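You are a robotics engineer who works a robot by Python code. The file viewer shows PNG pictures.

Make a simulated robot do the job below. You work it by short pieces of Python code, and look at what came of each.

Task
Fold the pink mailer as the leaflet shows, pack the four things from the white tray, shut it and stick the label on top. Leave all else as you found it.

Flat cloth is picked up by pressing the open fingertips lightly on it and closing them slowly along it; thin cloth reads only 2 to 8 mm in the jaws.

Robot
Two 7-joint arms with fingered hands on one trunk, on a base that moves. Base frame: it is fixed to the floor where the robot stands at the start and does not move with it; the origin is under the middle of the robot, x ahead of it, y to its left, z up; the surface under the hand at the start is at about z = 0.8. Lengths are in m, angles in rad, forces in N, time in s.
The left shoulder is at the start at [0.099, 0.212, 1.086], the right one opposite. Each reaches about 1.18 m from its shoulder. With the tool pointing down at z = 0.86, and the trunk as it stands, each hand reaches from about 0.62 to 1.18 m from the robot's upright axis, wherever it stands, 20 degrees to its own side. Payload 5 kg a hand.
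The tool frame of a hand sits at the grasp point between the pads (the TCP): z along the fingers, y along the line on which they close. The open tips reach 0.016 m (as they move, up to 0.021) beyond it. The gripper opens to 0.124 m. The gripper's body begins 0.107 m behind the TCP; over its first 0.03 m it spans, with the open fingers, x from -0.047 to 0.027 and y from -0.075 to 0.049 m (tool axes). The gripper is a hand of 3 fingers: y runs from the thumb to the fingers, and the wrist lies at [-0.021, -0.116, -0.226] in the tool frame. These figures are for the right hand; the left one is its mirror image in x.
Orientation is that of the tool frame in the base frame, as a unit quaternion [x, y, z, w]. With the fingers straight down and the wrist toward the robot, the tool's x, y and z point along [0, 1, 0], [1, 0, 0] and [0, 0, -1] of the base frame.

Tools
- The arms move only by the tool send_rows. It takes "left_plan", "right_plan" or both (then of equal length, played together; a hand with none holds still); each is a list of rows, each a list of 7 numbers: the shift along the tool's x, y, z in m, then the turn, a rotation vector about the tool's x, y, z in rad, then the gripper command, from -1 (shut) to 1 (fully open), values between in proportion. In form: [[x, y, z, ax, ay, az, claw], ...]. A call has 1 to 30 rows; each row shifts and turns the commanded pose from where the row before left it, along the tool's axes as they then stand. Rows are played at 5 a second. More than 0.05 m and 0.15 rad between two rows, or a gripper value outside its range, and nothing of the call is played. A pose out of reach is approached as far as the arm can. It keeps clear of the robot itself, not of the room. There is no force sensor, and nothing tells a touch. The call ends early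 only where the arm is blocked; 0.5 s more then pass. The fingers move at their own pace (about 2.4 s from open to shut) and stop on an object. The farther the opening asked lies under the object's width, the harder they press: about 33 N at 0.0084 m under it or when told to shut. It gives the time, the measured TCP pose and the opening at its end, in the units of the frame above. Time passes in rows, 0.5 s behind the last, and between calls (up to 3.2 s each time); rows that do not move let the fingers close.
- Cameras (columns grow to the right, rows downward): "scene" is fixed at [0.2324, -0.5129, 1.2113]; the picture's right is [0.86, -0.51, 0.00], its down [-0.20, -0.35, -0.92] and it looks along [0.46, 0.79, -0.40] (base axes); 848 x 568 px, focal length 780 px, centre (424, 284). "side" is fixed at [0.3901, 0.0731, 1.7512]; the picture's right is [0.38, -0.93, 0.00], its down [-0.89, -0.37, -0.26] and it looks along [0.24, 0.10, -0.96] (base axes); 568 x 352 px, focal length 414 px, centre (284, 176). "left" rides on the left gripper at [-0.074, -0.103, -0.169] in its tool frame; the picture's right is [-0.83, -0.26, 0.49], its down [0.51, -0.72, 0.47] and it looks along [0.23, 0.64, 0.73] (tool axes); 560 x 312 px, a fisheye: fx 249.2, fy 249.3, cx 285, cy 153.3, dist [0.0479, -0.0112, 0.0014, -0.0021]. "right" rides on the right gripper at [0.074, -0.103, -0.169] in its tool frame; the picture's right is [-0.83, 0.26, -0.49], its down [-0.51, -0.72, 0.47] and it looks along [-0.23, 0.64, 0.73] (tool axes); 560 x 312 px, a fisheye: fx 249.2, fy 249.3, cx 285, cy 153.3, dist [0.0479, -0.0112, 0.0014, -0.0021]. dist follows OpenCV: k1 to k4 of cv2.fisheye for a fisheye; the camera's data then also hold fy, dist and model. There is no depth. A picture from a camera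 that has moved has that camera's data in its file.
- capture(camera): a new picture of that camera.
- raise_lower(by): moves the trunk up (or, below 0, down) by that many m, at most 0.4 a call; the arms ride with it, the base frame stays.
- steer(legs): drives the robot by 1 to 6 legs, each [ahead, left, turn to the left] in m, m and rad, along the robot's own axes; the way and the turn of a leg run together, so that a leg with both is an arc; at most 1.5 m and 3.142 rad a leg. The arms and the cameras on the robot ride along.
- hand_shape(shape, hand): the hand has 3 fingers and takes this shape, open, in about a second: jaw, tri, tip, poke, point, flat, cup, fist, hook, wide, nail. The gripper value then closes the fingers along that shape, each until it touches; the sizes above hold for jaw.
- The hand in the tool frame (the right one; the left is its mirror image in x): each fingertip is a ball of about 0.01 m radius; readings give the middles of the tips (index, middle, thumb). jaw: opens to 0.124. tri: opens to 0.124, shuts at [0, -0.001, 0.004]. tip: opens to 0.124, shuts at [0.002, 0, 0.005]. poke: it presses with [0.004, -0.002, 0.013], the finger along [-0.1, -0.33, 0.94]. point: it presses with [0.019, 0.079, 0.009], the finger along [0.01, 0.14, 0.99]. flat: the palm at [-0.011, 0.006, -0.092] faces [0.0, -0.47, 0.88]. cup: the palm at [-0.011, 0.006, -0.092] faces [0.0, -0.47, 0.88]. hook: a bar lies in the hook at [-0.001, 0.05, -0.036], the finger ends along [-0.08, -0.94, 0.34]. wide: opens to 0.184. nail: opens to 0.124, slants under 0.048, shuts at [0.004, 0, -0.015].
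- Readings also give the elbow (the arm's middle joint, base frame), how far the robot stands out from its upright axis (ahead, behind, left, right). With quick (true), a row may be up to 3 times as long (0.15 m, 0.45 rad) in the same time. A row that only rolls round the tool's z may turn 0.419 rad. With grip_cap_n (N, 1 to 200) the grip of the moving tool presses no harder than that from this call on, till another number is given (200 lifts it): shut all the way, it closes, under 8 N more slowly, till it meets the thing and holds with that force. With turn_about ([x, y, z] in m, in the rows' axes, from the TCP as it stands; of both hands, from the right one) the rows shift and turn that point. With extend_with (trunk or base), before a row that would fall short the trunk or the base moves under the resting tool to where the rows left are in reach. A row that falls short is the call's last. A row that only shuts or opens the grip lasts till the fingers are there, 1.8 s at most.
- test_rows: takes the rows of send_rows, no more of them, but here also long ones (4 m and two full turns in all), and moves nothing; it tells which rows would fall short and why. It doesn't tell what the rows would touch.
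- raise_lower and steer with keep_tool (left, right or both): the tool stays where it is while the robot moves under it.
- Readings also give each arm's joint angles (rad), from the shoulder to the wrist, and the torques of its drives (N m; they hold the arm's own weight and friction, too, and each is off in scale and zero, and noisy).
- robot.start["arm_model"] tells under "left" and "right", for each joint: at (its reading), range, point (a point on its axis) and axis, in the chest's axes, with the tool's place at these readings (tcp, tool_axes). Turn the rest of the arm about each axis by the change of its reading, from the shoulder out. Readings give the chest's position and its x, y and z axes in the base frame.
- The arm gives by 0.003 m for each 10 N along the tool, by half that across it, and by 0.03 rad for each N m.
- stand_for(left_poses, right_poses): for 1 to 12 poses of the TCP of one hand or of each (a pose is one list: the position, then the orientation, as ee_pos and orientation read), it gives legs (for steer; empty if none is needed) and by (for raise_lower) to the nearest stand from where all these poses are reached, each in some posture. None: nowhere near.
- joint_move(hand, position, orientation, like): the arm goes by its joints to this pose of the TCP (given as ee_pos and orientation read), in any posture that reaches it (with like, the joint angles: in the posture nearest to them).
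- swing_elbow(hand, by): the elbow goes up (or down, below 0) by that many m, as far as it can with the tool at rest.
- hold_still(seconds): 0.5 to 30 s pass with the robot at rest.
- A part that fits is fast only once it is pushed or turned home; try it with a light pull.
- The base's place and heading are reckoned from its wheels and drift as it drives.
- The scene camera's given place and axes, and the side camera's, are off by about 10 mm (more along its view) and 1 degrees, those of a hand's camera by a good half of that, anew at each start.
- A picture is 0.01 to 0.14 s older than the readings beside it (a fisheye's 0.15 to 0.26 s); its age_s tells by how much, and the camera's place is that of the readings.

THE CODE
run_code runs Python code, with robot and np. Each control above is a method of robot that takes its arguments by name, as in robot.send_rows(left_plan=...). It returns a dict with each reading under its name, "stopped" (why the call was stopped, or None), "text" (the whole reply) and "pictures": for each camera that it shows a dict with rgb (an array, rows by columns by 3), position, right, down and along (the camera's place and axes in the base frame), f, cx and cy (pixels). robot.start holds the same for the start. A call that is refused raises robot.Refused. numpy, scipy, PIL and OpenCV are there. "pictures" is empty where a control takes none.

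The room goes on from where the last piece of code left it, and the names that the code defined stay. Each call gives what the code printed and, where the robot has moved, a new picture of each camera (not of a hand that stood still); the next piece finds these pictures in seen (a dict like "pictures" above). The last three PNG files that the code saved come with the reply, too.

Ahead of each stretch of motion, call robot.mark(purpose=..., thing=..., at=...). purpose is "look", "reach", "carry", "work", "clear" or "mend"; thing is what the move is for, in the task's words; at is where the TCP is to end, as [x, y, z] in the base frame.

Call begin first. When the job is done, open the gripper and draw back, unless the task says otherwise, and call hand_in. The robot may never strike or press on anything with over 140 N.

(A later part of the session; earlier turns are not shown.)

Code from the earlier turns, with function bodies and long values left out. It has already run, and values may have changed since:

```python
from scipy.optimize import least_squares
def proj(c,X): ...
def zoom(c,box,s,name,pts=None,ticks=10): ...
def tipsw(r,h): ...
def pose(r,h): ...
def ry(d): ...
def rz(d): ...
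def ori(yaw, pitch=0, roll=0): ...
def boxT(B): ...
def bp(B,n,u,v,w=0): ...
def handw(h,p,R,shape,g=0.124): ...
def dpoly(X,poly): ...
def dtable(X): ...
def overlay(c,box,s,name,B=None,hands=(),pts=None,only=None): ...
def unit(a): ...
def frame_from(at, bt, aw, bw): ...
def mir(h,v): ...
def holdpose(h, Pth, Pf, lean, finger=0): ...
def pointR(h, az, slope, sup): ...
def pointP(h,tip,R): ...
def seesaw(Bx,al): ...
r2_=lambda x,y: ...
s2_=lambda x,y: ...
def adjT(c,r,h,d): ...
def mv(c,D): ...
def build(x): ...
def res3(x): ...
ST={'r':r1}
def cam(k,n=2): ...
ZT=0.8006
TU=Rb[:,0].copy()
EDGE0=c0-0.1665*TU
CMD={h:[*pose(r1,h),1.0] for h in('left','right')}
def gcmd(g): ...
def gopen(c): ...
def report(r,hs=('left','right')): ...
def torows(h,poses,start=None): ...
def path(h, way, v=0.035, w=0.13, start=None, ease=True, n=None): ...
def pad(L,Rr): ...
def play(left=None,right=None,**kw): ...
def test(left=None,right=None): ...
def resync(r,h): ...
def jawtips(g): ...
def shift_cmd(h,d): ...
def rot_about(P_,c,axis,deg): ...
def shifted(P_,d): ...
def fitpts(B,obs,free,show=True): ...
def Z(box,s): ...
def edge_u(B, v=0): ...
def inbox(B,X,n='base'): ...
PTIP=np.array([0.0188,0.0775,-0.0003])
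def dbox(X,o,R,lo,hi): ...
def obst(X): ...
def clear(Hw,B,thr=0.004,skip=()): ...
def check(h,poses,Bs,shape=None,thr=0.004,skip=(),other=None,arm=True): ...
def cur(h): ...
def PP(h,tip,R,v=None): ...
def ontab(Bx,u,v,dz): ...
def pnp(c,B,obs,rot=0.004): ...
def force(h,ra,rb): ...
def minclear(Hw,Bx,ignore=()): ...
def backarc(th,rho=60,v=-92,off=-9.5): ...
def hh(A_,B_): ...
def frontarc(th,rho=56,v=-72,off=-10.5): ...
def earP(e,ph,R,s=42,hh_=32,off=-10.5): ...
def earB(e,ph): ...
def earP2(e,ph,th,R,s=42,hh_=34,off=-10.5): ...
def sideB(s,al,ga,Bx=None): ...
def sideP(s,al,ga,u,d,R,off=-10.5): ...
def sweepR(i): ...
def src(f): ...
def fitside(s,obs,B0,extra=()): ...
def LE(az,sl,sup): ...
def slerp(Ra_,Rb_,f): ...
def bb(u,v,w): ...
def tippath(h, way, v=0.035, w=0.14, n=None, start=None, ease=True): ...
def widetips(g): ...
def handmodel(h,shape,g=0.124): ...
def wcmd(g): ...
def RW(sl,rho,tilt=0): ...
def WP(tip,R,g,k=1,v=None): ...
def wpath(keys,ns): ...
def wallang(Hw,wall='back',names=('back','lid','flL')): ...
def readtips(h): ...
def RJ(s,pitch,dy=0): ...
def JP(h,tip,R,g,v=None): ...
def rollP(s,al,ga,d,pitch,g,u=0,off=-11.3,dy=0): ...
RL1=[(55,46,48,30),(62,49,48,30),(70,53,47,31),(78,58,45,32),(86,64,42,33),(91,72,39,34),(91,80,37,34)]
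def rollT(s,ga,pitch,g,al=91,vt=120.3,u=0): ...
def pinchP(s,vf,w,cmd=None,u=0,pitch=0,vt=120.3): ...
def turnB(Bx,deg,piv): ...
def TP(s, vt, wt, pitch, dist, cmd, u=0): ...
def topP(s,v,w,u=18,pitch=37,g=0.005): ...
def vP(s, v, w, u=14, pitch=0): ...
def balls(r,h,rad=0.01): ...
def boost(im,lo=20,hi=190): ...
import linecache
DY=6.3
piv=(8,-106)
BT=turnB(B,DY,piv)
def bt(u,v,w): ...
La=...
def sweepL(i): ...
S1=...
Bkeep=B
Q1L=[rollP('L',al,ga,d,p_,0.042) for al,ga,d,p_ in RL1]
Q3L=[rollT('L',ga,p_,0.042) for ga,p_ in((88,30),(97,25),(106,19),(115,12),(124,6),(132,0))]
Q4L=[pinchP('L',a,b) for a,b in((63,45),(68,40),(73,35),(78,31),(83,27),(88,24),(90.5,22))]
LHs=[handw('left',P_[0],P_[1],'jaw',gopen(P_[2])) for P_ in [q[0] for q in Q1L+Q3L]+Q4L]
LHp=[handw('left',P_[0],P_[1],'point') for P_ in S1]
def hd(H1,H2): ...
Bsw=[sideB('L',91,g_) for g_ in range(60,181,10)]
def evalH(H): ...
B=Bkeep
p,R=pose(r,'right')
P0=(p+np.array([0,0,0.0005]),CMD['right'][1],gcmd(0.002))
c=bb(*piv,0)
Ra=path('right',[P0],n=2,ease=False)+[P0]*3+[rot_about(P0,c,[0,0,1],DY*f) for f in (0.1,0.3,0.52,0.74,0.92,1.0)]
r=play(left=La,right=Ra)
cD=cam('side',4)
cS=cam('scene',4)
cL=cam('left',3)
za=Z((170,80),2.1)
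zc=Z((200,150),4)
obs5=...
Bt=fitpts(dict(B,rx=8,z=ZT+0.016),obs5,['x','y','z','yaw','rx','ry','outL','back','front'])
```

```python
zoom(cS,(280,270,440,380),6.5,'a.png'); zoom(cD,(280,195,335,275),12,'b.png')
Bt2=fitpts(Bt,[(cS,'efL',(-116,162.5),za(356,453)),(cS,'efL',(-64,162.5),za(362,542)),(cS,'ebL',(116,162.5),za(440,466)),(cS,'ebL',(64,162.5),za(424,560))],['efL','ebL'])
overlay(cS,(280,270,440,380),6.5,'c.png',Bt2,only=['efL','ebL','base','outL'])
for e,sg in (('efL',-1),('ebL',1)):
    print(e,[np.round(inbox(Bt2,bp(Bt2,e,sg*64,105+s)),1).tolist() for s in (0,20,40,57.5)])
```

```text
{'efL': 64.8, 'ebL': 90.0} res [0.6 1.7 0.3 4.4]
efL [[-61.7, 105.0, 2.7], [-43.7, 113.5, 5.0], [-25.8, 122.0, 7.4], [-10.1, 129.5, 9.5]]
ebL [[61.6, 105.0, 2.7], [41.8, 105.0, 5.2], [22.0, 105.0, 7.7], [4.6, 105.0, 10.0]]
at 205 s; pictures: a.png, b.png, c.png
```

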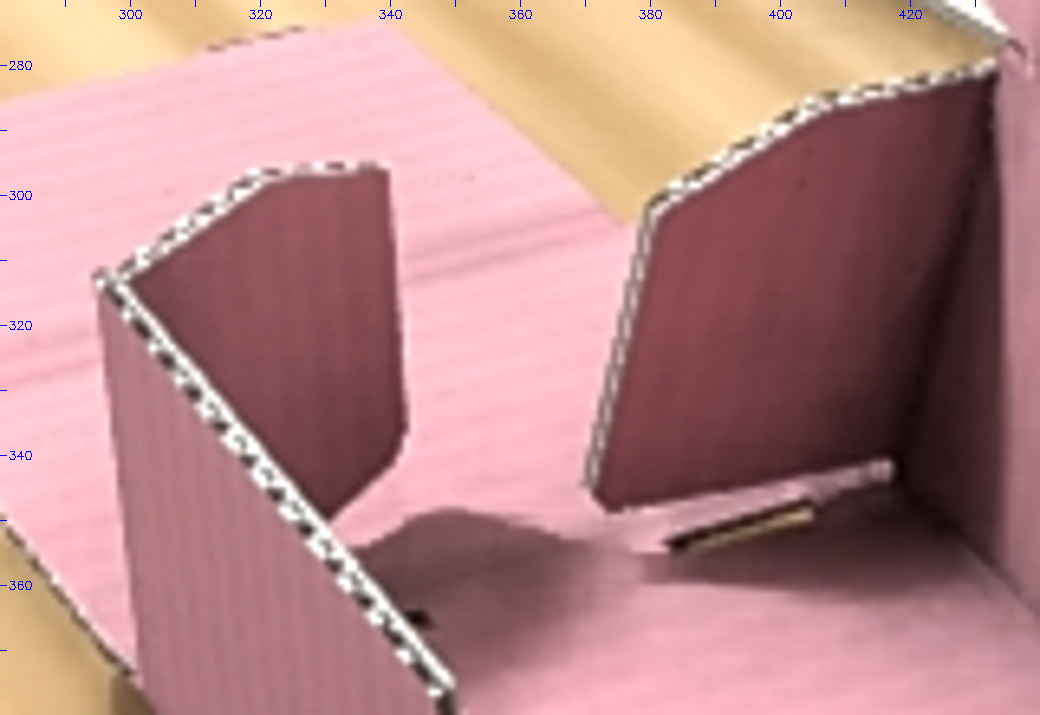

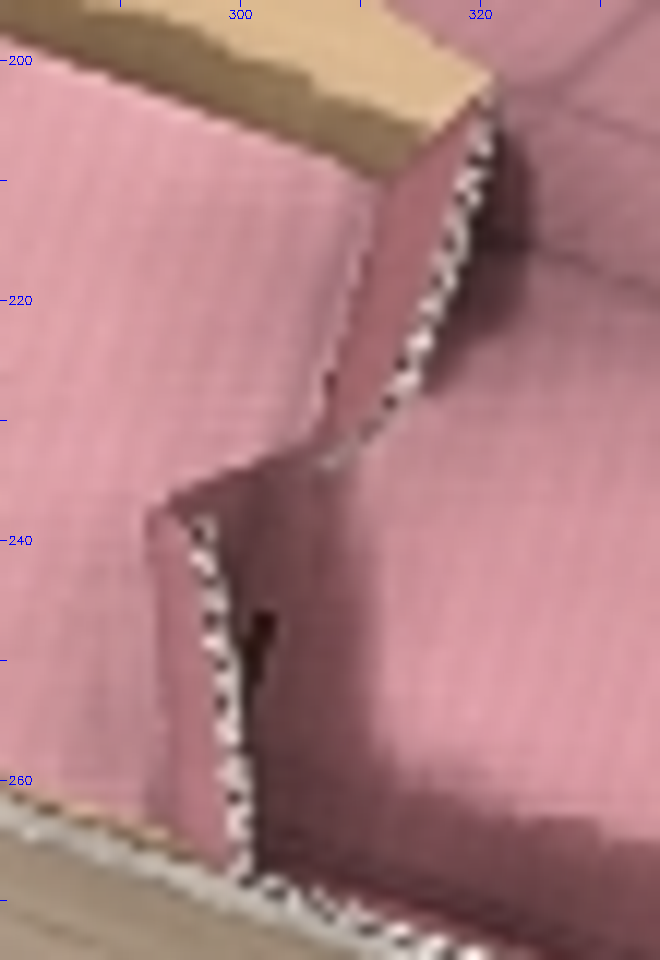

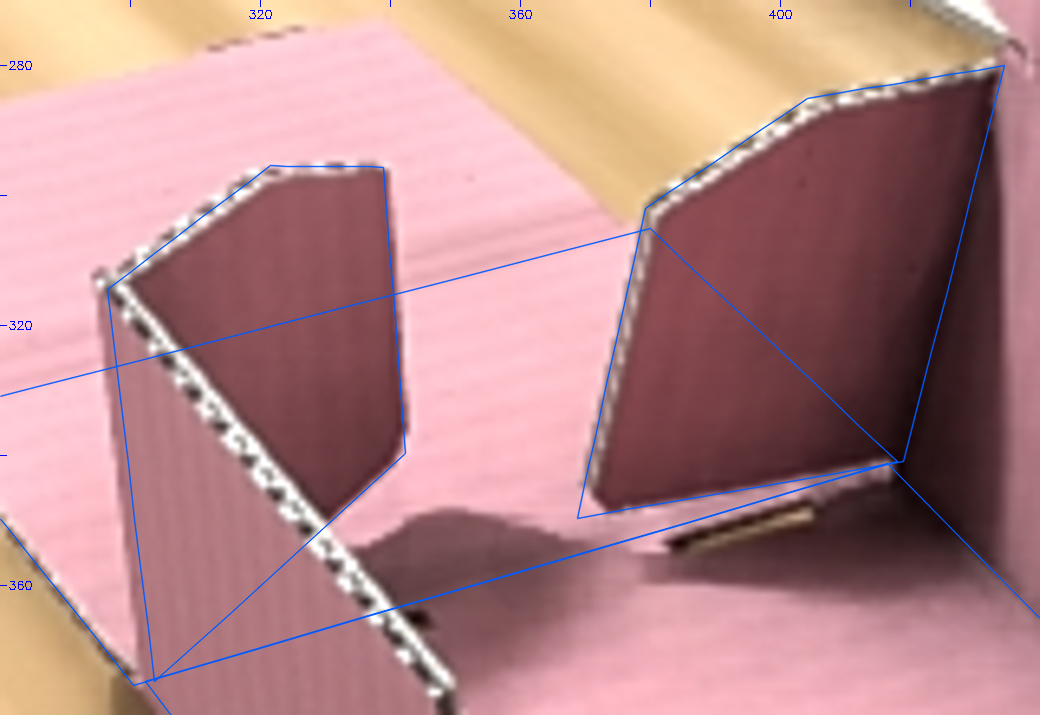

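```python
Bt=dict(Bt2,outL=-2)
e=bp(Bt,'base',0,-108.5); o=e+rz(Bt['yaw'])@np.array([0,0.1085,0])
B=dict(Bt,x=o[0],y=o[1],z=ZT+0.001,rx=0,ry=0,outL=0); print(B['x'],B['y'],B['yaw'])
def sweepL(i):
    f=i/16; return pointR('left',np.interp(f,[0,0.5,1],[-82,-86,-87]),np.interp(f,[0,0.5,1],[8,16,42]),np.interp(f,[0,0.4,1],[10,15,50]))
P1=sideP('L',17,4,-22,55,sweepL(1.7)); print('tip',inbox(B,P1[0]+P1[1]@mir('left',PTIP)))
t1=P1[0]+P1[1]@mir('left',PTIP)
Lb=tippath('left',[PP('left',bb(-62,272,30),slerp(CMD['left'][1],P1[1],0.6),0.025),P1+(0.025,)])
check('left',Lb,Bt,thr=0.012); check('left',[P1],sideB('L',17,4),thr=0.012)
Bm=dict(Bt,rx=8,z=ZT+0.001+0.1085*np.sin(np.radians(8)),ry=0)
P0=tuple(CMD['right'])
Ro=[(P0[0],P0[1],gcmd(0.016))]
Ra=path('right',[(P0[0]+np.array([0,-0.001,0.036]),slerp(P0[1],RJ('R',2),0.3),gcmd(0.016),0.02),JP('right',bb(5,-45,100),RJ('R',5),0.008,0.028),JP('right',bb(5,-26,60),RJ('R',2),0.004,0.028),JP('right',bb(5,-26,24),RJ('R',2),0.004,0.022),JP('right',bb(5,-26,-3),RJ('R',2),0.004,0.009)],start=Ro[-1])
print(len(Lb),len(Ra)); check('right',Ra[2:-4],Bm,thr=0.012)
```

```text
0.505530566333486 -0.027278445905606755 3.314710403870763
tip [-22.     240.0441  33.5132]
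left 5 {'index/table': (10.6, 0), 'middle/table': (9.0, 3), 'palm/table': (5.6, 4), 'thumb/inL': (9.7, 4)}
   q range [ 0.48  0.93 -0.17  1.99  1.86 -0.78  0.47] [ 0.68  1.    0.02  2.03  2.12 -0.61  0.78]
left 1 {'index/inL': (-1.0, 0), 'middle/table': (9.7, 0), 'thumb/inL': (10.6, 0), 'palm/table': (5.6, 0)}
   q range [ 0.67  0.97 -0.15  2.02  1.84 -0.63  0.79] [ 0.67  0.97 -0.15  2.02  1.84 -0.63  0.79]
5 12
right 6 {'thumb/outR': (8.4, 0), 'thumb/topR': (6.5, 0), 'thumb/inR': (6.5, 0), 'index/base': (4.6, 5), 'middle/base': (4.7, 5), 'thumb/base': (7.6, 5)}
   q range [ 1.79  0.61 -1.02  1.44  1.72 -1.47 -0.98] [ 1.85  0.68 -0.86  1.53  1.93 -1.39 -0.81]
at 205 s; pictures: none, as the robot has not moved
```

```python
def sweepL(i):
    f=i/16; return pointR('left',np.interp(f,[0,0.5,1],[-82,-86,-87]),np.interp(f,[0,0.5,1],[11,18,42]),np.interp(f,[0,0.4,1],[10,15,50]))
P1=sideP('L',17,4,-22,55,sweepL(1.7))
Lb=tippath('left',[PP('left',bb(-62,272,30),slerp(CMD['left'][1],P1[1],0.6),0.025),P1+(0.025,)])
check('left',Lb,Bt,thr=0.012)
robot.mark(purpose='reach',thing='left side wall of the pink mailer (right hand holds the base)',at=Lb[-1][0].tolist())
rfree=ST['r']
r=play(left=Lb,right=[P0]*4+Ro+Ro+Ra)
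print(force('right',rfree,r)); 
for h in ('left','right'): print(h, np.round(inbox(B,tipsw(r,h)),1).tolist())
cD=cam('side',3); cS=cam('scene',3); cL=cam('left',3); cR=cam('right',3)
Bx=sideB('L',17,4)
overlay(cS,(170,200,620,568),2.4,'a.png',Bx); overlay(cD,(200,150,470,330),4,'c.png',Bx)
```

```text
left 5 {'index/table': (10.6, 0), 'palm/table': (10.8, 4), 'index/inL': (11.2, 4), 'thumb/inL': (8.2, 4)}
   q range [ 0.48  0.93 -0.19  1.99  1.81 -0.78  0.48] [ 0.7   1.03  0.02  2.04  2.11 -0.61  0.83]
left p [0.3928 0.213  0.8325] err mm [ 2.8  0.6 -1.6] deg [-0.5 -0.2 -0.1] w 0.0 q [ 0.72  1.05 -0.23  2.02  1.85 -0.58  0.8 ] tq [17.65, 29.54, 20.1, 8.91, 0.38, 1.45, -0.23]
right p [ 0.5078 -0.0634  0.8179] err mm [-0.9  1.9 14.8] deg [-0.3 -0.2  0.1] w 0.0042 q [ 1.78  0.61 -1.03  1.52  1.71 -1.38 -0.85] tq [33.87, 4.71, 3.01, 2.48, -1.3, -0.56, -0.33]
t 209.6 stopped None chest [-0.1947, -0.0, 1.0991]
[ 0.4 -8.4 35. ]
left [[-20.0, 240.2, 33.0], [-104.7, 316.8, 32.4], [-54.0, 272.2, 50.8]]
right [[-7.4, -24.7, 12.2], [14.9, -23.8, 11.8], [0.4, -47.5, 12.6]]
at 210 s; pictures: scene, right, left, side, a.png, c.png
```

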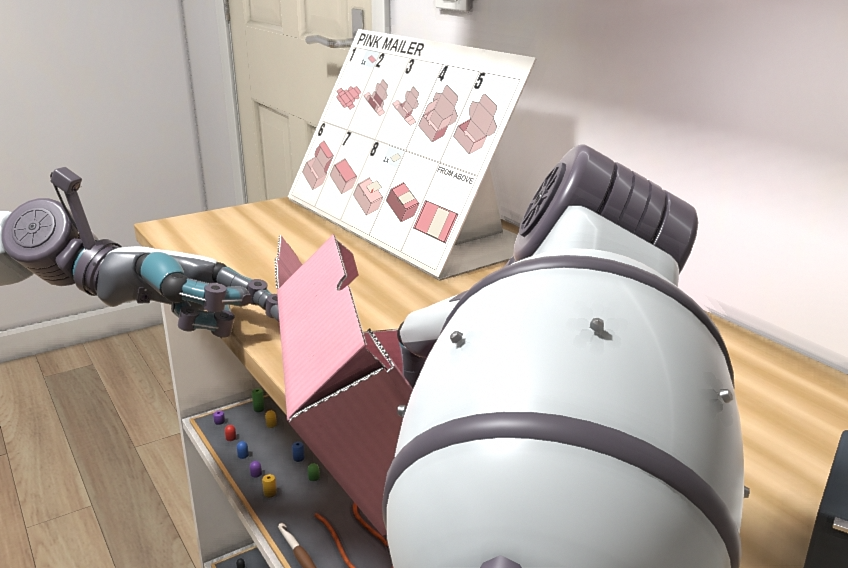

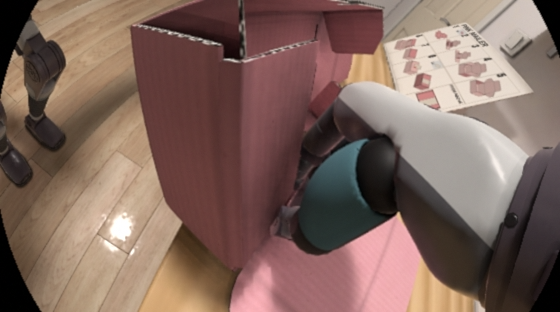

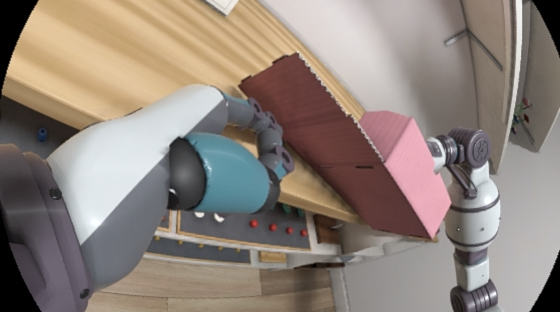

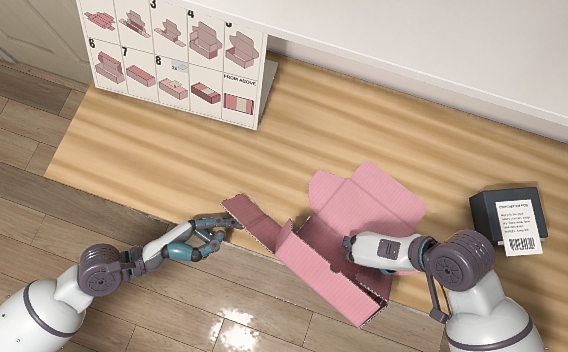

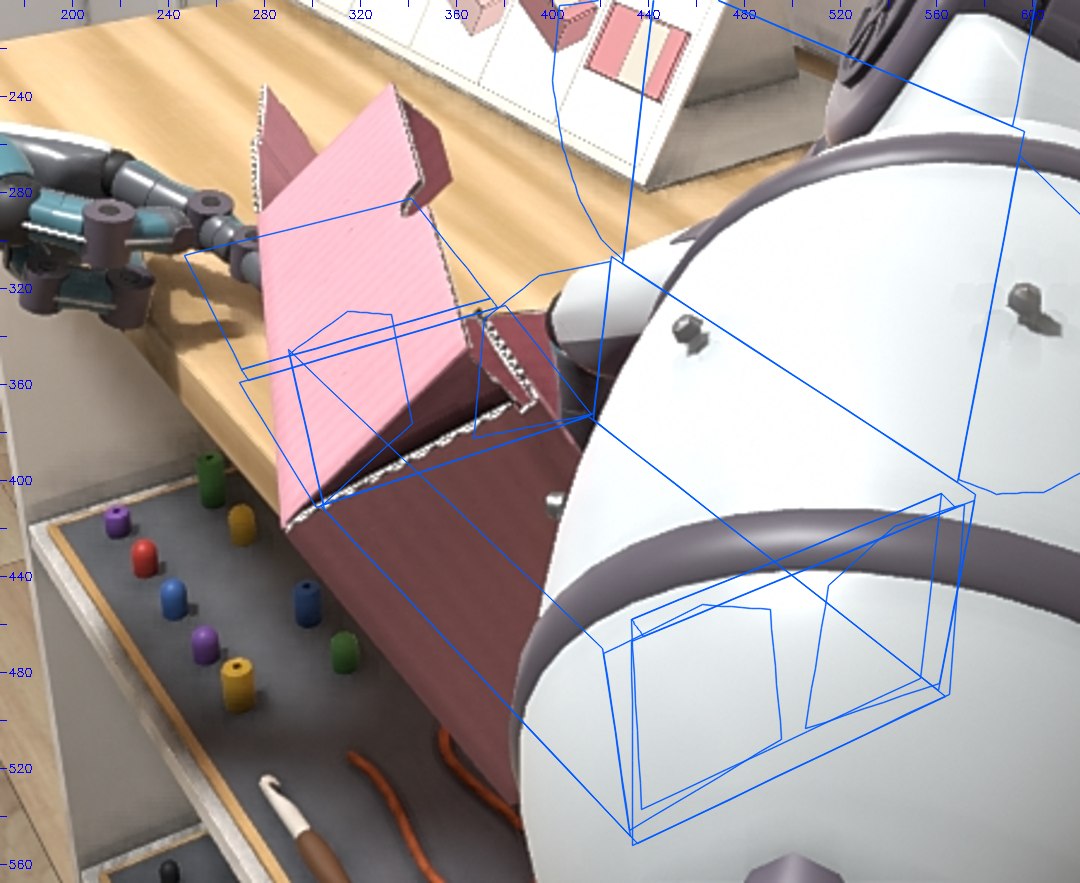

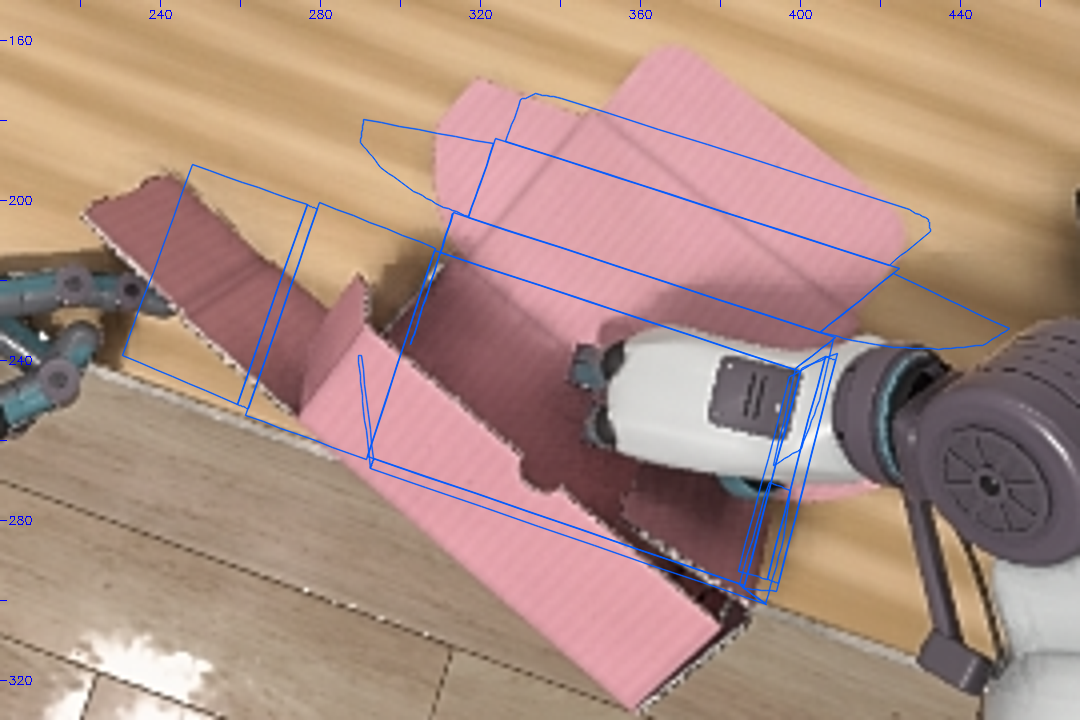

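```python
cD=cam('side',5); cS=cam('scene',5); cL=cam('left',5); cR=cam('right',5)
zoom(cR,(100,0,480,312),2.9,'a.png'); zoom(cD,(205,150,445,340),4.6,'b.png'); zoom(cL,(220,30,480,260),4.2,'c.png')
```

```text
at 210 s; pictures: a.png, b.png, c.png
```

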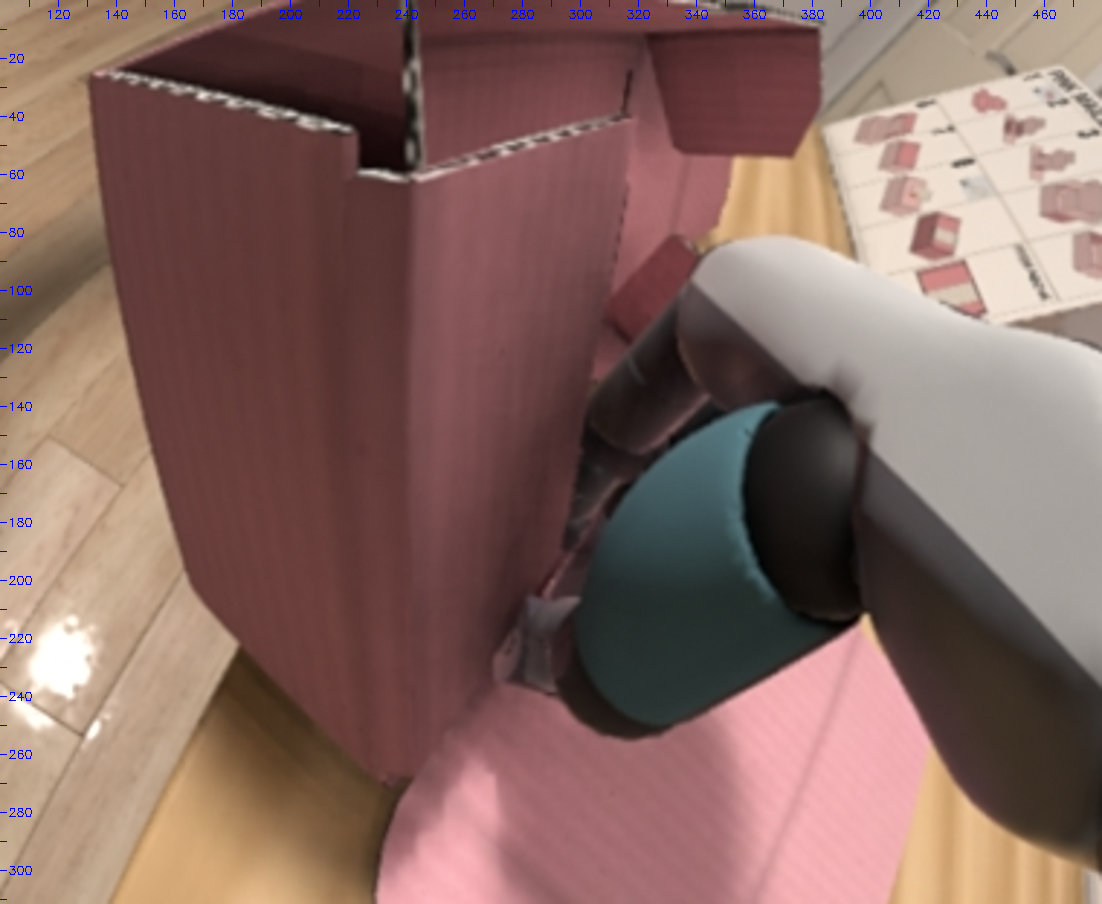

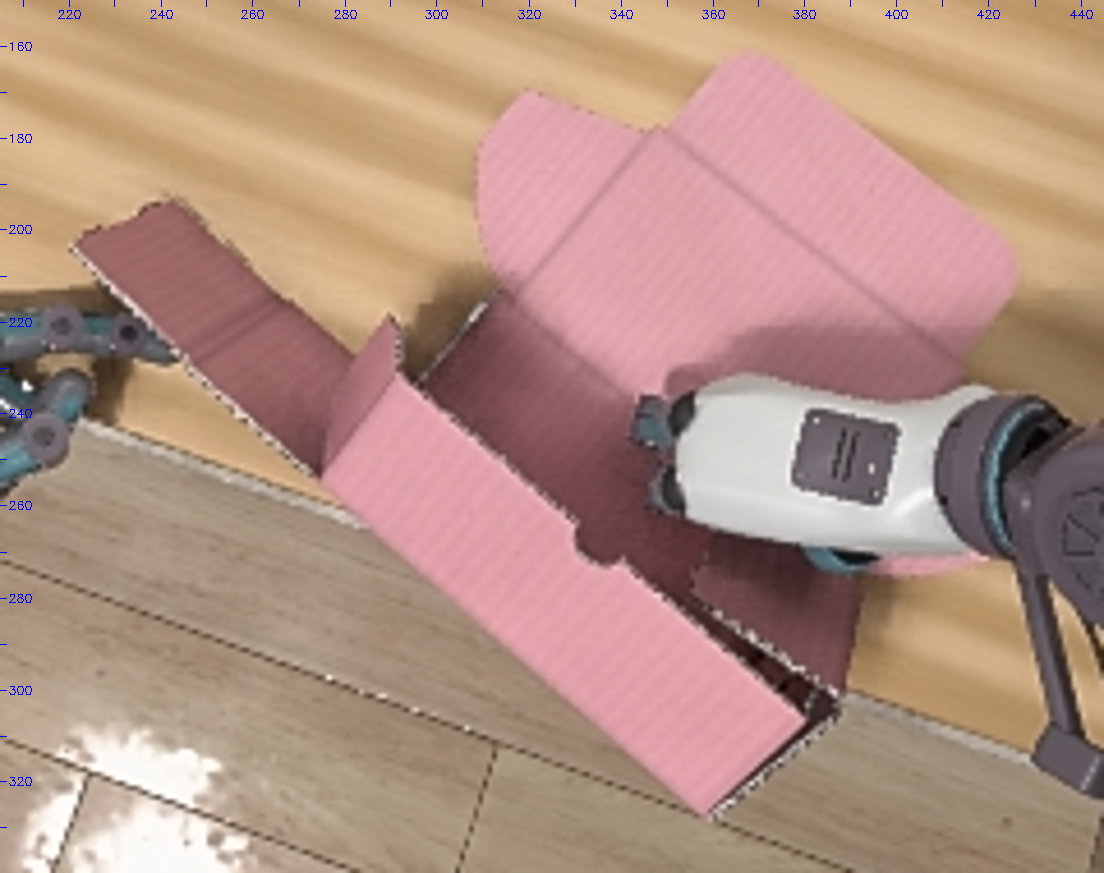

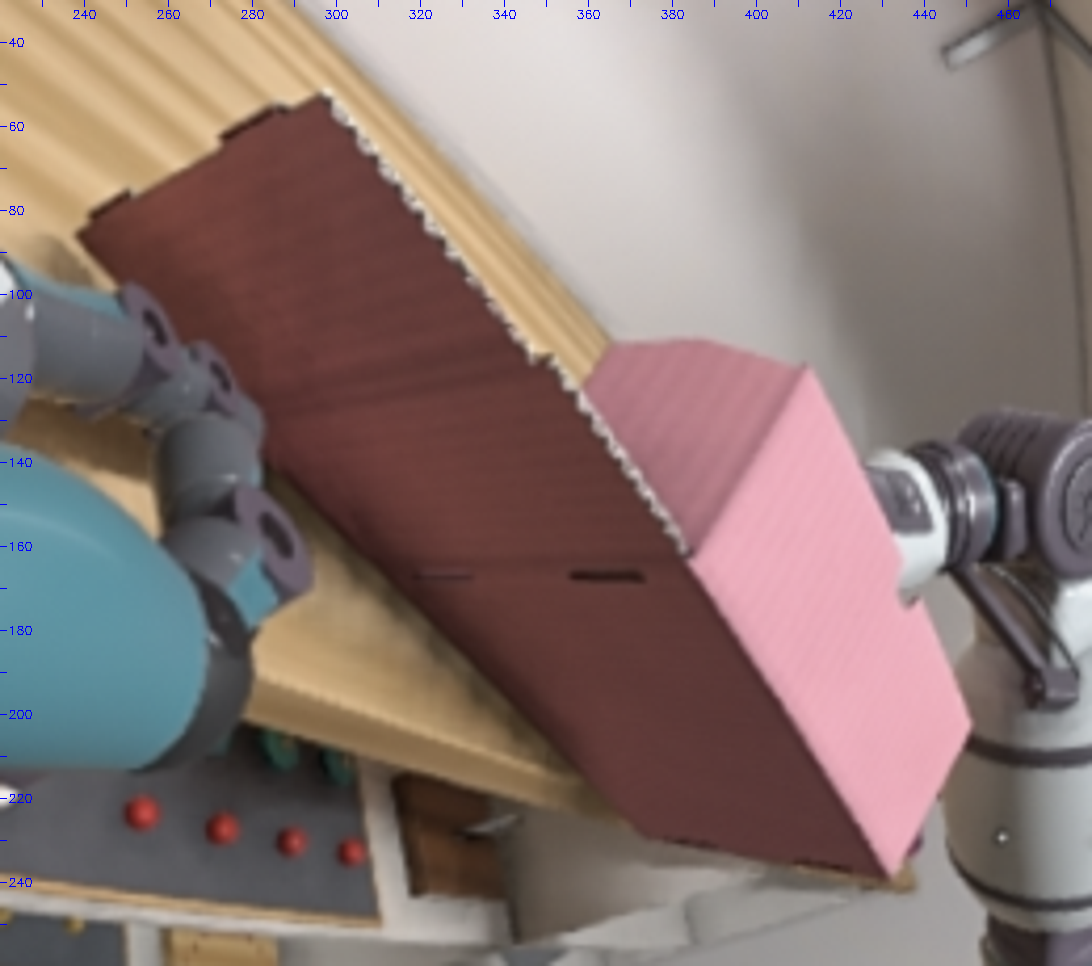

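```python
za=Z((100,0),2.9); zb=Z((205,150),4.6); zc=Z((220,30),4.2)
obs6=[(cD,'flL',(224,160.5),zb(527,90)),(cD,'lid',(253.5,96.7),zb(658,128)),(cD,'lid',(134.7,96.7),zb(517,300)),(cD,'front',(-134.5,105),zb(400,374)),(cD,'front',(-61.3,105),zb(322,478)),(cD,'front',(-61.3,-105),zb(707,817)),(cD,'front',(-134.5,-105),zb(808,720)),(cD,'outR',(-63,-182),zb(840,712)),(cD,'inR',(-55.5,-258.5),zb(692,595)),(cD,'inL',(-55.5,258.5),zb(73,248)),(cD,'inL',(55.5,258.5),zb(177,200)),
(cR,'outR',(-63,-108.5),za(92,76)),(cR,'outR',(-63,-182),za(355,132)),(cR,'inR',(-59,-188.5),za(412,178)),(cR,'inR',(-55.5,-258.5),za(632,117)),(cR,'outR',(63,-108.5),za(190,583)),(cR,'outR',(63,-182),za(385,785)),
(cL,'inL',(-55.5,258.5),zc(327,93)),(cL,'inL',(55.5,258.5),zc(77,235)),(cL,'front',(-61.3,105),zc(693,560)),(cL,'front',(-61.3,-105),zc(893,878)),(cL,'front',(-134.5,105),zc(806,367)),(cL,'front',(-134.5,-105),zc(972,724)),(cL,'efL',(-116,162.5),zc(612,345))]
Bk=fitpts(dict(B,x=0.43,y=0.0,z=0.862,yaw=-18,rx=0,ry=80,outR=80,topR=45,inR=55,outL=0),obs6,['x','y','z','yaw','rx','ry','back','front','lid','outR','topR','inR','outL','efL'])
for n,q in (('base',(61.3,105)),('base',(61.3,-105)),('lid',(134.7,96)),('lid',(134.7,-96)),('tuck',(320,76)),('tuck',(320,-76)),('base',(-61.3,105)),('base',(-61.3,-105)),('inL',(55,258))):
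    X=bp(Bk,n,*q); print(n,q,np.round(X-[0,0,ZT],4),'from edge',round(float(np.dot(X-EDGE0,TU)),4))
r=ST['r']; print('R tips in lid',np.round(inbox(Bk,tipsw(r,'right'),'lid'),1)); print('L tip in base',np.round(inbox(Bk,tipsw(r,'left')),1))
overlay(cD,(205,150,445,340),4.6,'b.png',Bk); overlay(cR,(100,0,480,312),2.9,'a.png',Bk); overlay(cS,(170,200,620,568),2.4,'c.png',Bk)
```

```text
{'x': 0.4301, 'y': 0.0053, 'z': 0.8547, 'yaw': -18.7, 'rx': -0.2, 'ry': 60.8, 'back': 75.2, 'front': 76.5, 'lid': -16.9, 'outR': 84.3, 'topR': 27.1, 'inR': 76.6, 'outL': 1.5, 'efL': 65.4} res [0.5 0.9 1.1 0.7 1.2 0.7 0.2 1.5 0.8 0.  1.4 2.1 0.7 0.9 0.9 3.  1.1 2.  1.2 0.5 0.2 1.2 0.3 0.3]
base (61.3, 105) [0.4921 0.095  0.0001] from edge 0.0562
base (61.3, -105) [ 0.4247 -0.1039  0.001 ] from edge -0.0198
lid (134.7, 96) [0.5565 0.0637 0.0184] from edge 0.1193
lid (134.7, -96) [ 0.495  -0.1181  0.0192] from edge 0.0497
tuck (320, 76) [ 0.7255 -0.0146  0.0103] from edge 0.2846
tuck (320, -76) [ 0.6767 -0.1586  0.0109] from edge 0.2295
base (-61.3, 105) [0.4356 0.1146 0.1072] from edge 0.0007
base (-61.3, -105) [ 0.3682 -0.0843  0.108 ] from edge -0.0754
inL (55, 258) [0.5414 0.2398 0.0069] from edge 0.1119
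R tips in lid [[118.2 -32.2  -6.4]
 [138.6 -23.1  -5.9]
 [134.  -50.4  -5.4]]
L tip in base [[   3.8  208.5  -32.7]
 [ -48.1  247.8 -126.6]
 [ -33.1  225.4  -62. ]]
at 210 s; pictures: b.png, a.png, c.png
```

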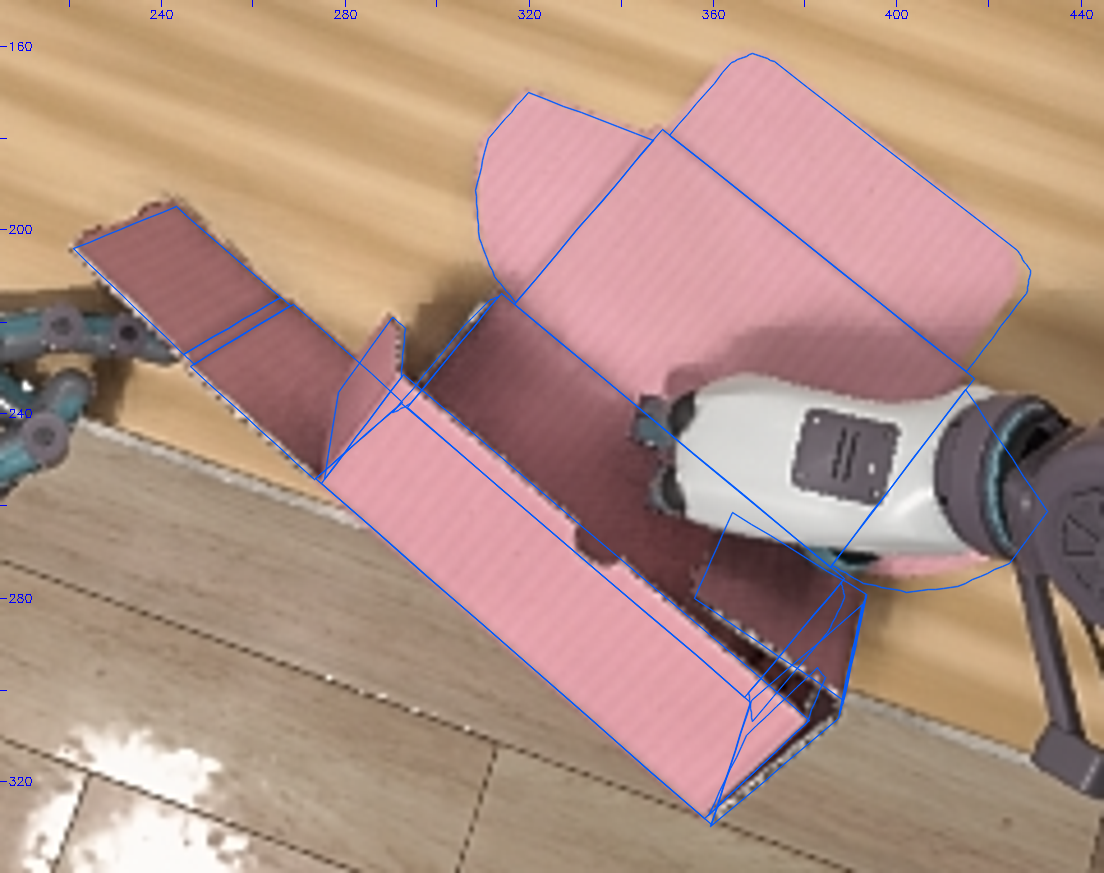

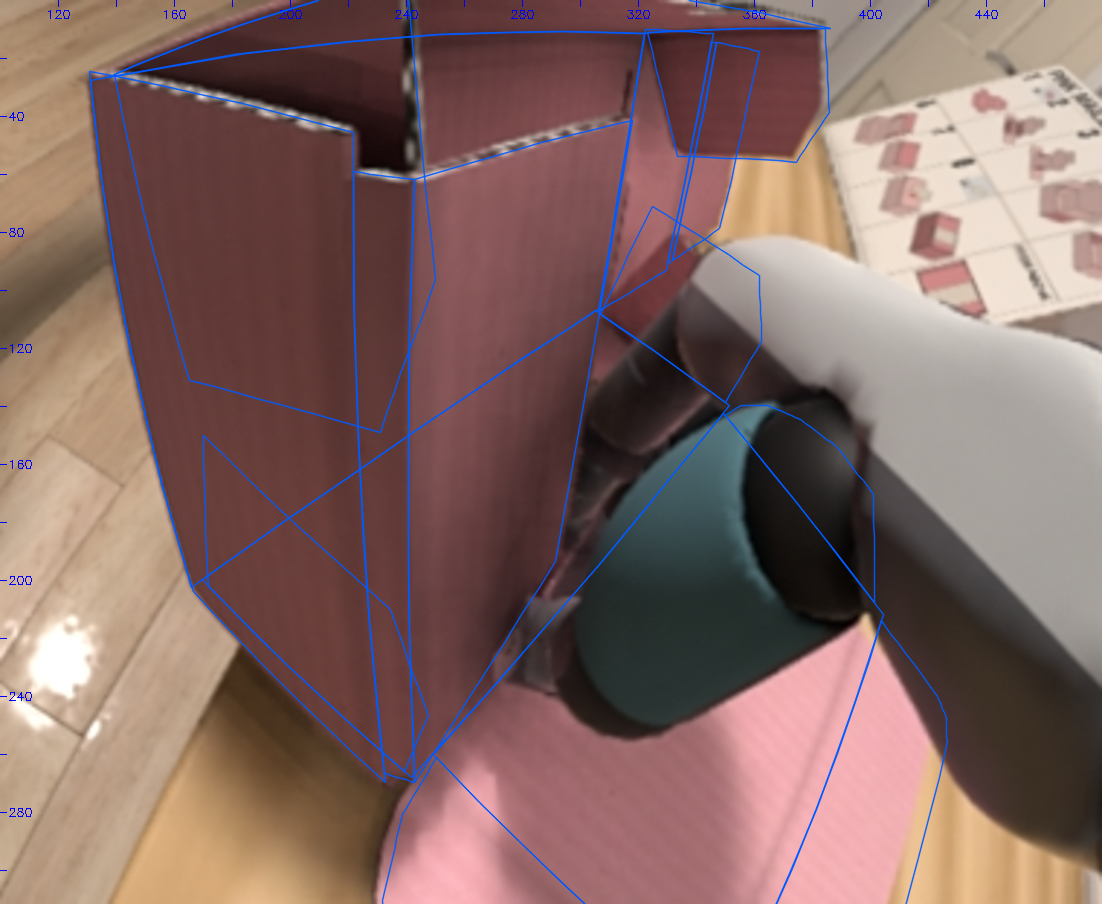

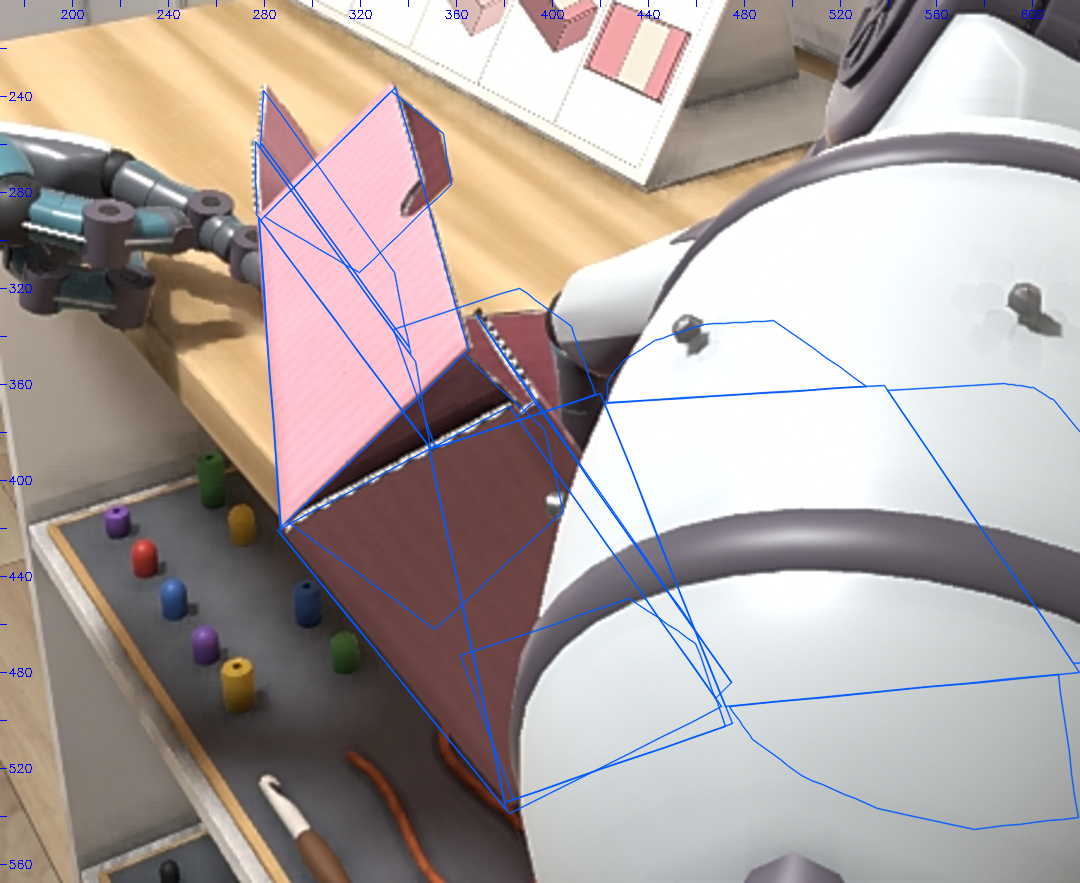

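```python
def fitback(B0,obs,free):
    def mk(x):
        Bx=dict(B0,**dict(zip(free,x))); Bx['back']=Bx['ry']; Bx['z']=ZT+0.0015+0.0613*np.sin(np.radians(Bx['ry'])); Bx['rx']=0; Bx['lid']=0; return Bx
    def f(x):
        T=boxT(mk(x)); return np.concatenate([proj(c,(T[n]@np.array([u/1000,v/1000,0,1]))[:3])[0]-uv for c,n,(u,v),uv in obs])
    s=least_squares(f,[B0.get(k,0.0) for k in free],x_scale=[0.001 if k in('x','y','z') else 1 for k in free])
    print({k:round(float(v),4 if k in('x','y','z') else 1) for k,v in zip(free,s.x)},'res',np.round(np.linalg.norm(s.fun.reshape(-1,2),axis=1),1)); return mk(s.x)
Bk=fitback(Bk,obs6,['x','y','yaw','ry','front','outR','topR','inR','outL','efL'])
print('R tips in lid',np.round(inbox(Bk,tipsw(r,'right'),'lid'),1)); print('L tip in base',np.round(inbox(Bk,tipsw(r,'left')),1))
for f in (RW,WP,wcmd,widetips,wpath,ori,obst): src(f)
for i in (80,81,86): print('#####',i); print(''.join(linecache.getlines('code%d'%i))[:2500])
```

```text
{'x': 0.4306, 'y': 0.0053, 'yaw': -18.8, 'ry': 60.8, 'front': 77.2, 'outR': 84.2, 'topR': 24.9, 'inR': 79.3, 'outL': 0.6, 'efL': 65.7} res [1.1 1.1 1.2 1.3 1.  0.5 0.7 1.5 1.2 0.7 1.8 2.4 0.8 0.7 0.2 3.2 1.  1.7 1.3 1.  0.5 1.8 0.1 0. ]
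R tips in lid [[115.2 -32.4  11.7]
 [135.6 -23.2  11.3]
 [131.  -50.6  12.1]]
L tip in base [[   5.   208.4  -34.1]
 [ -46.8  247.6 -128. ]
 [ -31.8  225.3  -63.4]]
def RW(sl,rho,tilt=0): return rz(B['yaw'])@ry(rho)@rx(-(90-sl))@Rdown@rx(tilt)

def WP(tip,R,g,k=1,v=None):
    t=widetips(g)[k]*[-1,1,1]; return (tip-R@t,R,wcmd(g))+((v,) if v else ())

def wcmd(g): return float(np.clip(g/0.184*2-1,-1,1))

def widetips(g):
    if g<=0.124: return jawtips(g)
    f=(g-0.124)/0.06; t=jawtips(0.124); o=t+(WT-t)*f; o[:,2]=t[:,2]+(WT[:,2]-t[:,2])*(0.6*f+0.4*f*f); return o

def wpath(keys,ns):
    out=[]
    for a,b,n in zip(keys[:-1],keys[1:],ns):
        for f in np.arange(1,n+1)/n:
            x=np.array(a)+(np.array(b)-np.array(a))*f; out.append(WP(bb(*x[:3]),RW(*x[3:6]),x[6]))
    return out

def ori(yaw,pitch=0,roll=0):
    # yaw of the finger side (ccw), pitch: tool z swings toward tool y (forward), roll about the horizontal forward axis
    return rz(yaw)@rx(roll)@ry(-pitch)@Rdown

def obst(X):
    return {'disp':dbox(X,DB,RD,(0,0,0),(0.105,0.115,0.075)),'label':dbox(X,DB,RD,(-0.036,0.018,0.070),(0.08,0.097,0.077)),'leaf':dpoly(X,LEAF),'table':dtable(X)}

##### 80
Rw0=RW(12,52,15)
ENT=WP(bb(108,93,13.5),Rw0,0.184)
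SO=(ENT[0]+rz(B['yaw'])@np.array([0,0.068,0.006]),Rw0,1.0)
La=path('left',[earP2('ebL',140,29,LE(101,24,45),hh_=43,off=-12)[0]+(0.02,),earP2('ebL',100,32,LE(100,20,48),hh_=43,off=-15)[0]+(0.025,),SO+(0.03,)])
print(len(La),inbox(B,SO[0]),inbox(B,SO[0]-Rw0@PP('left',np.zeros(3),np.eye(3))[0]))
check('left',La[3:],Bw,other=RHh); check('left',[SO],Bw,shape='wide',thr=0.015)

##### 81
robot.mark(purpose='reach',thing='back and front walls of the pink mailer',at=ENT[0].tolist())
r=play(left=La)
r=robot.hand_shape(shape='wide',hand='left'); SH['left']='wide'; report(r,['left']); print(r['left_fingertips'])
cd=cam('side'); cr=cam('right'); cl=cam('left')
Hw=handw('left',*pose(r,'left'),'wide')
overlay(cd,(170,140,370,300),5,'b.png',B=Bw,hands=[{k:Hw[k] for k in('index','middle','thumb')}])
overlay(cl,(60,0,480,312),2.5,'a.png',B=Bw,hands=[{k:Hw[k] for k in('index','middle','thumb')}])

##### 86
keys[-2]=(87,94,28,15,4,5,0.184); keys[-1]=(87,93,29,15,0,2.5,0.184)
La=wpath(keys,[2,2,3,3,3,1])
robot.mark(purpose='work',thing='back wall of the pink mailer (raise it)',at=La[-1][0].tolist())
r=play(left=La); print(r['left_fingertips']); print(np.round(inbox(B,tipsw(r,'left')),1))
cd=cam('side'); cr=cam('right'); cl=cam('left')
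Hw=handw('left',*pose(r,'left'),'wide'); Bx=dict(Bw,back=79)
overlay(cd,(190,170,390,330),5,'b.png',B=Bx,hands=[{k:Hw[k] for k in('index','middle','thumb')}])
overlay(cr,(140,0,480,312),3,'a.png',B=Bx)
at 210 s; pictures: none, as the robot has not moved
```

```python
def tiltB(Bx,t,**kw):
    # box on its back, the base's back edge fixed, base tilted by t
    e=bp(Bx,'base',61.3,0); o=e-rz(Bx['yaw'])@ry(t)@np.array([0.0613,0,0]); return dict(Bx,x=o[0],y=o[1],z=o[2],ry=t,back=t,**kw)
def flapB(Bx,al,ga): return dict(Bx,outL=al,topL=ga/2,inL=ga/2)
SWK=[(0,0,61),(6,2,62),(15,5,64),(26,8,66),(38,11,66),(50,14,66),(62,17,65),(73,20,64),(83,24,62),(91,30,61),(95,38,60)]
Sk=[];Bs=[]
for i,(al,ga,t) in enumerate(SWK):
    f=i/(len(SWK)-1); Bx=flapB(tiltB(Bk,t),al,ga); Bs.append(Bx)
    R_=pointR('left',np.interp(f,[0,0.3,1],[-80,-80,-92]),np.interp(f,[0,0.3,1],[18,24,36]),np.interp(f,[0,1],[15,30]))
    Sk.append(PP('left',bp(Bx,'inL',np.interp(f,[0,0.3],[20,30]),188.5+np.interp(f,[0,0.3],[46,55]),-10.5),R_))
pre=tippath('left',[Sk[0]+(0.018,)],ease=False)
HRn=handw('right',*pose(ST['r'],'right'),'jaw',0.004)
check('left',pre,Bk,thr=0.01); check('left',Sk,Bs,thr=0.012,other=HRn)
print(len(pre),[round(np.linalg.norm(x[:3]),3) for x in np.array(torows('left',pre+Sk[1:]))])
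print([np.round(P_[0]+P_[1]@mir('left',PTIP),3).tolist() for P_ in Sk])
for e,sg in (('efL',-1),('ebL',1)): print(e,np.round(inbox(Bk,bp(Bk,e,sg*64,162.5)),1))
```

```text
left 3 {'index/inL': (0.2, 2)}
   q range [ 0.77  1.08 -0.34  2.    1.64 -0.63  0.9 ] [ 0.88  1.09 -0.27  2.02  1.77 -0.58  1.07]
left 11 {'index/inL': (-1.0, 0), 'thumb/inL': (-14.2, 10), 'thumb/outL': (2.0, 8), 'thumb/topL': (-2.5, 8), 'middle/efL': (-10.4, 9), 'middle/outL': (-10.8, 9), 'middle/topL': (-11.4, 9), 'middle/inL': (-10.8, 10), 'thumb/efL': (2.5, 9), 'middle/front': (0.4, 10), 'thumb/front': (0.2, 10)}
   q range [ 0.87  0.69 -0.73  1.84  1.25 -1.29  1.07] [ 1.56  1.08 -0.32  2.    1.63 -0.64  1.59]
3 [np.float64(0.013), np.float64(0.013), np.float64(0.013), np.float64(0.018), np.float64(0.027), np.float64(0.032), np.float64(0.032), np.float64(0.031), np.float64(0.031), np.float64(0.029), np.float64(0.028), np.float64(0.024), np.float64(0.017)]
[[0.507, 0.227, 0.833], [0.523, 0.225, 0.838], [0.546, 0.218, 0.846], [0.571, 0.202, 0.854], [0.589, 0.179, 0.865], [0.601, 0.151, 0.874], [0.605, 0.121, 0.882], [0.603, 0.093, 0.888], [0.594, 0.067, 0.893], [0.582, 0.045, 0.894], [0.57, 0.031, 0.892]]
efL [-10.8 128.7  14.2]
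ebL [ 12.4 105.   30.4]
at 210 s; pictures: none, as the robot has not moved
```

```python
def sweepK(az1,sl1,su1,u1=30):
    Sk=[]
    for i,Bx in enumerate(Bs):
        f=i/(len(Bs)-1)
        R_=pointR('left',np.interp(f,[0,0.25,1],[-80,-80,az1]),np.interp(f,[0,0.3,1],[18,24,sl1]),np.interp(f,[0,1],[15,su1]))
        Sk.append(PP('left',bp(Bx,'inL',np.interp(f,[0,0.3],[20,u1]),188.5+np.interp(f,[0,0.3],[46,55]),-10.5),R_))
    return Sk
for a in ((-115,25,30),(-120,20,45),(-110,30,70),(-120,30,60),(-125,20,20)):
    print(a); check('left',sweepK(*a),Bs,thr=0.01,other=HRn)
```

```text
(-115, 25, 30)
left 11 {'index/inL': (-1.0, 0), 'middle/efL': (-1.6, 10), 'thumb/efL': (9.4, 10)}
   q range [ 0.87  0.65 -0.66  1.58  1.49 -1.36  1.  ] [ 1.56  1.08 -0.32  2.    1.72 -0.64  1.23]
(-120, 20, 45)
left 11 {'index/inL': (-1.0, 0)}
   q range [ 0.87  0.6  -0.7   1.46  1.48 -1.51  1.07] [ 1.64  1.08 -0.32  2.    1.79 -0.64  1.32]
(-110, 30, 70)
left 11 {'index/inL': (-1.0, 0), 'middle/inL': (8.2, 10)}
   q range [ 0.87  0.57 -0.84  1.52  1.45 -1.64  1.07] [ 1.81  1.08 -0.32  2.    1.63 -0.64  1.81]
(-120, 30, 60)
left 11 {'index/inL': (-1.0, 0)}
   q range [ 0.87  0.57 -0.82  1.47  1.47 -1.63  1.07] [ 1.79  1.08 -0.32  2.    1.67 -0.64  1.45]
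(-125, 20, 20)
left 11 {'index/inL': (-1.0, 0)}
   q range [ 0.87  0.57 -0.61  1.37  1.51 -1.47  0.6 ] [ 1.55  1.08 -0.32  2.    1.89 -0.64  1.18]
at 210 s; pictures: none, as the robot has not moved
```

```python
Sk=sweepK(-120,24,35); check('left',Sk,Bs,thr=0.01,other=HRn)
pre=tippath('left',[Sk[0]+(0.018,)],ease=False)
robot.mark(purpose='work',thing='left side wall of the pink mailer (fold up)',at=Sk[-1][0].tolist())
r0=ST['r']
r=play(left=pre+Sk[1:7]); print(force('left',r0,r))
cD=cam('side',2); cS=cam('scene',2); cR=cam('right',2)
overlay(cD,(205,130,445,340),4.6,'b.png',Bs[6],pts=tipsw(r,'left')[:1]); overlay(cR,(100,0,480,312),2.9,'a.png',Bs[6]); overlay(cS,(170,160,520,568),2.4,'c.png',Bs[6])
```

```text
left 11 {'index/inL': (-1.0, 0), 'middle/efL': (7.0, 10)}
   q range [ 0.87  0.62 -0.68  1.5   1.49 -1.45  0.99] [ 1.61  1.08 -0.32  2.    1.76 -0.64  1.25]
left p [0.5315 0.1354 0.9001] err mm [ 1.9  0.1 -3.1] deg [-0.  -0.2  0.2] w 0.0 q [ 1.46  0.78 -0.6   1.64  1.64 -1.16  1.09] tq [34.41, 12.93, 19.81, 8.87, 0.63, 1.57, -0.26]
t 212.7 stopped None chest [-0.1948, 0.0004, 1.0989]
[-3.9  8.5  0.2]
at 213 s; pictures: scene, left, side, b.png, a.png, c.png
```

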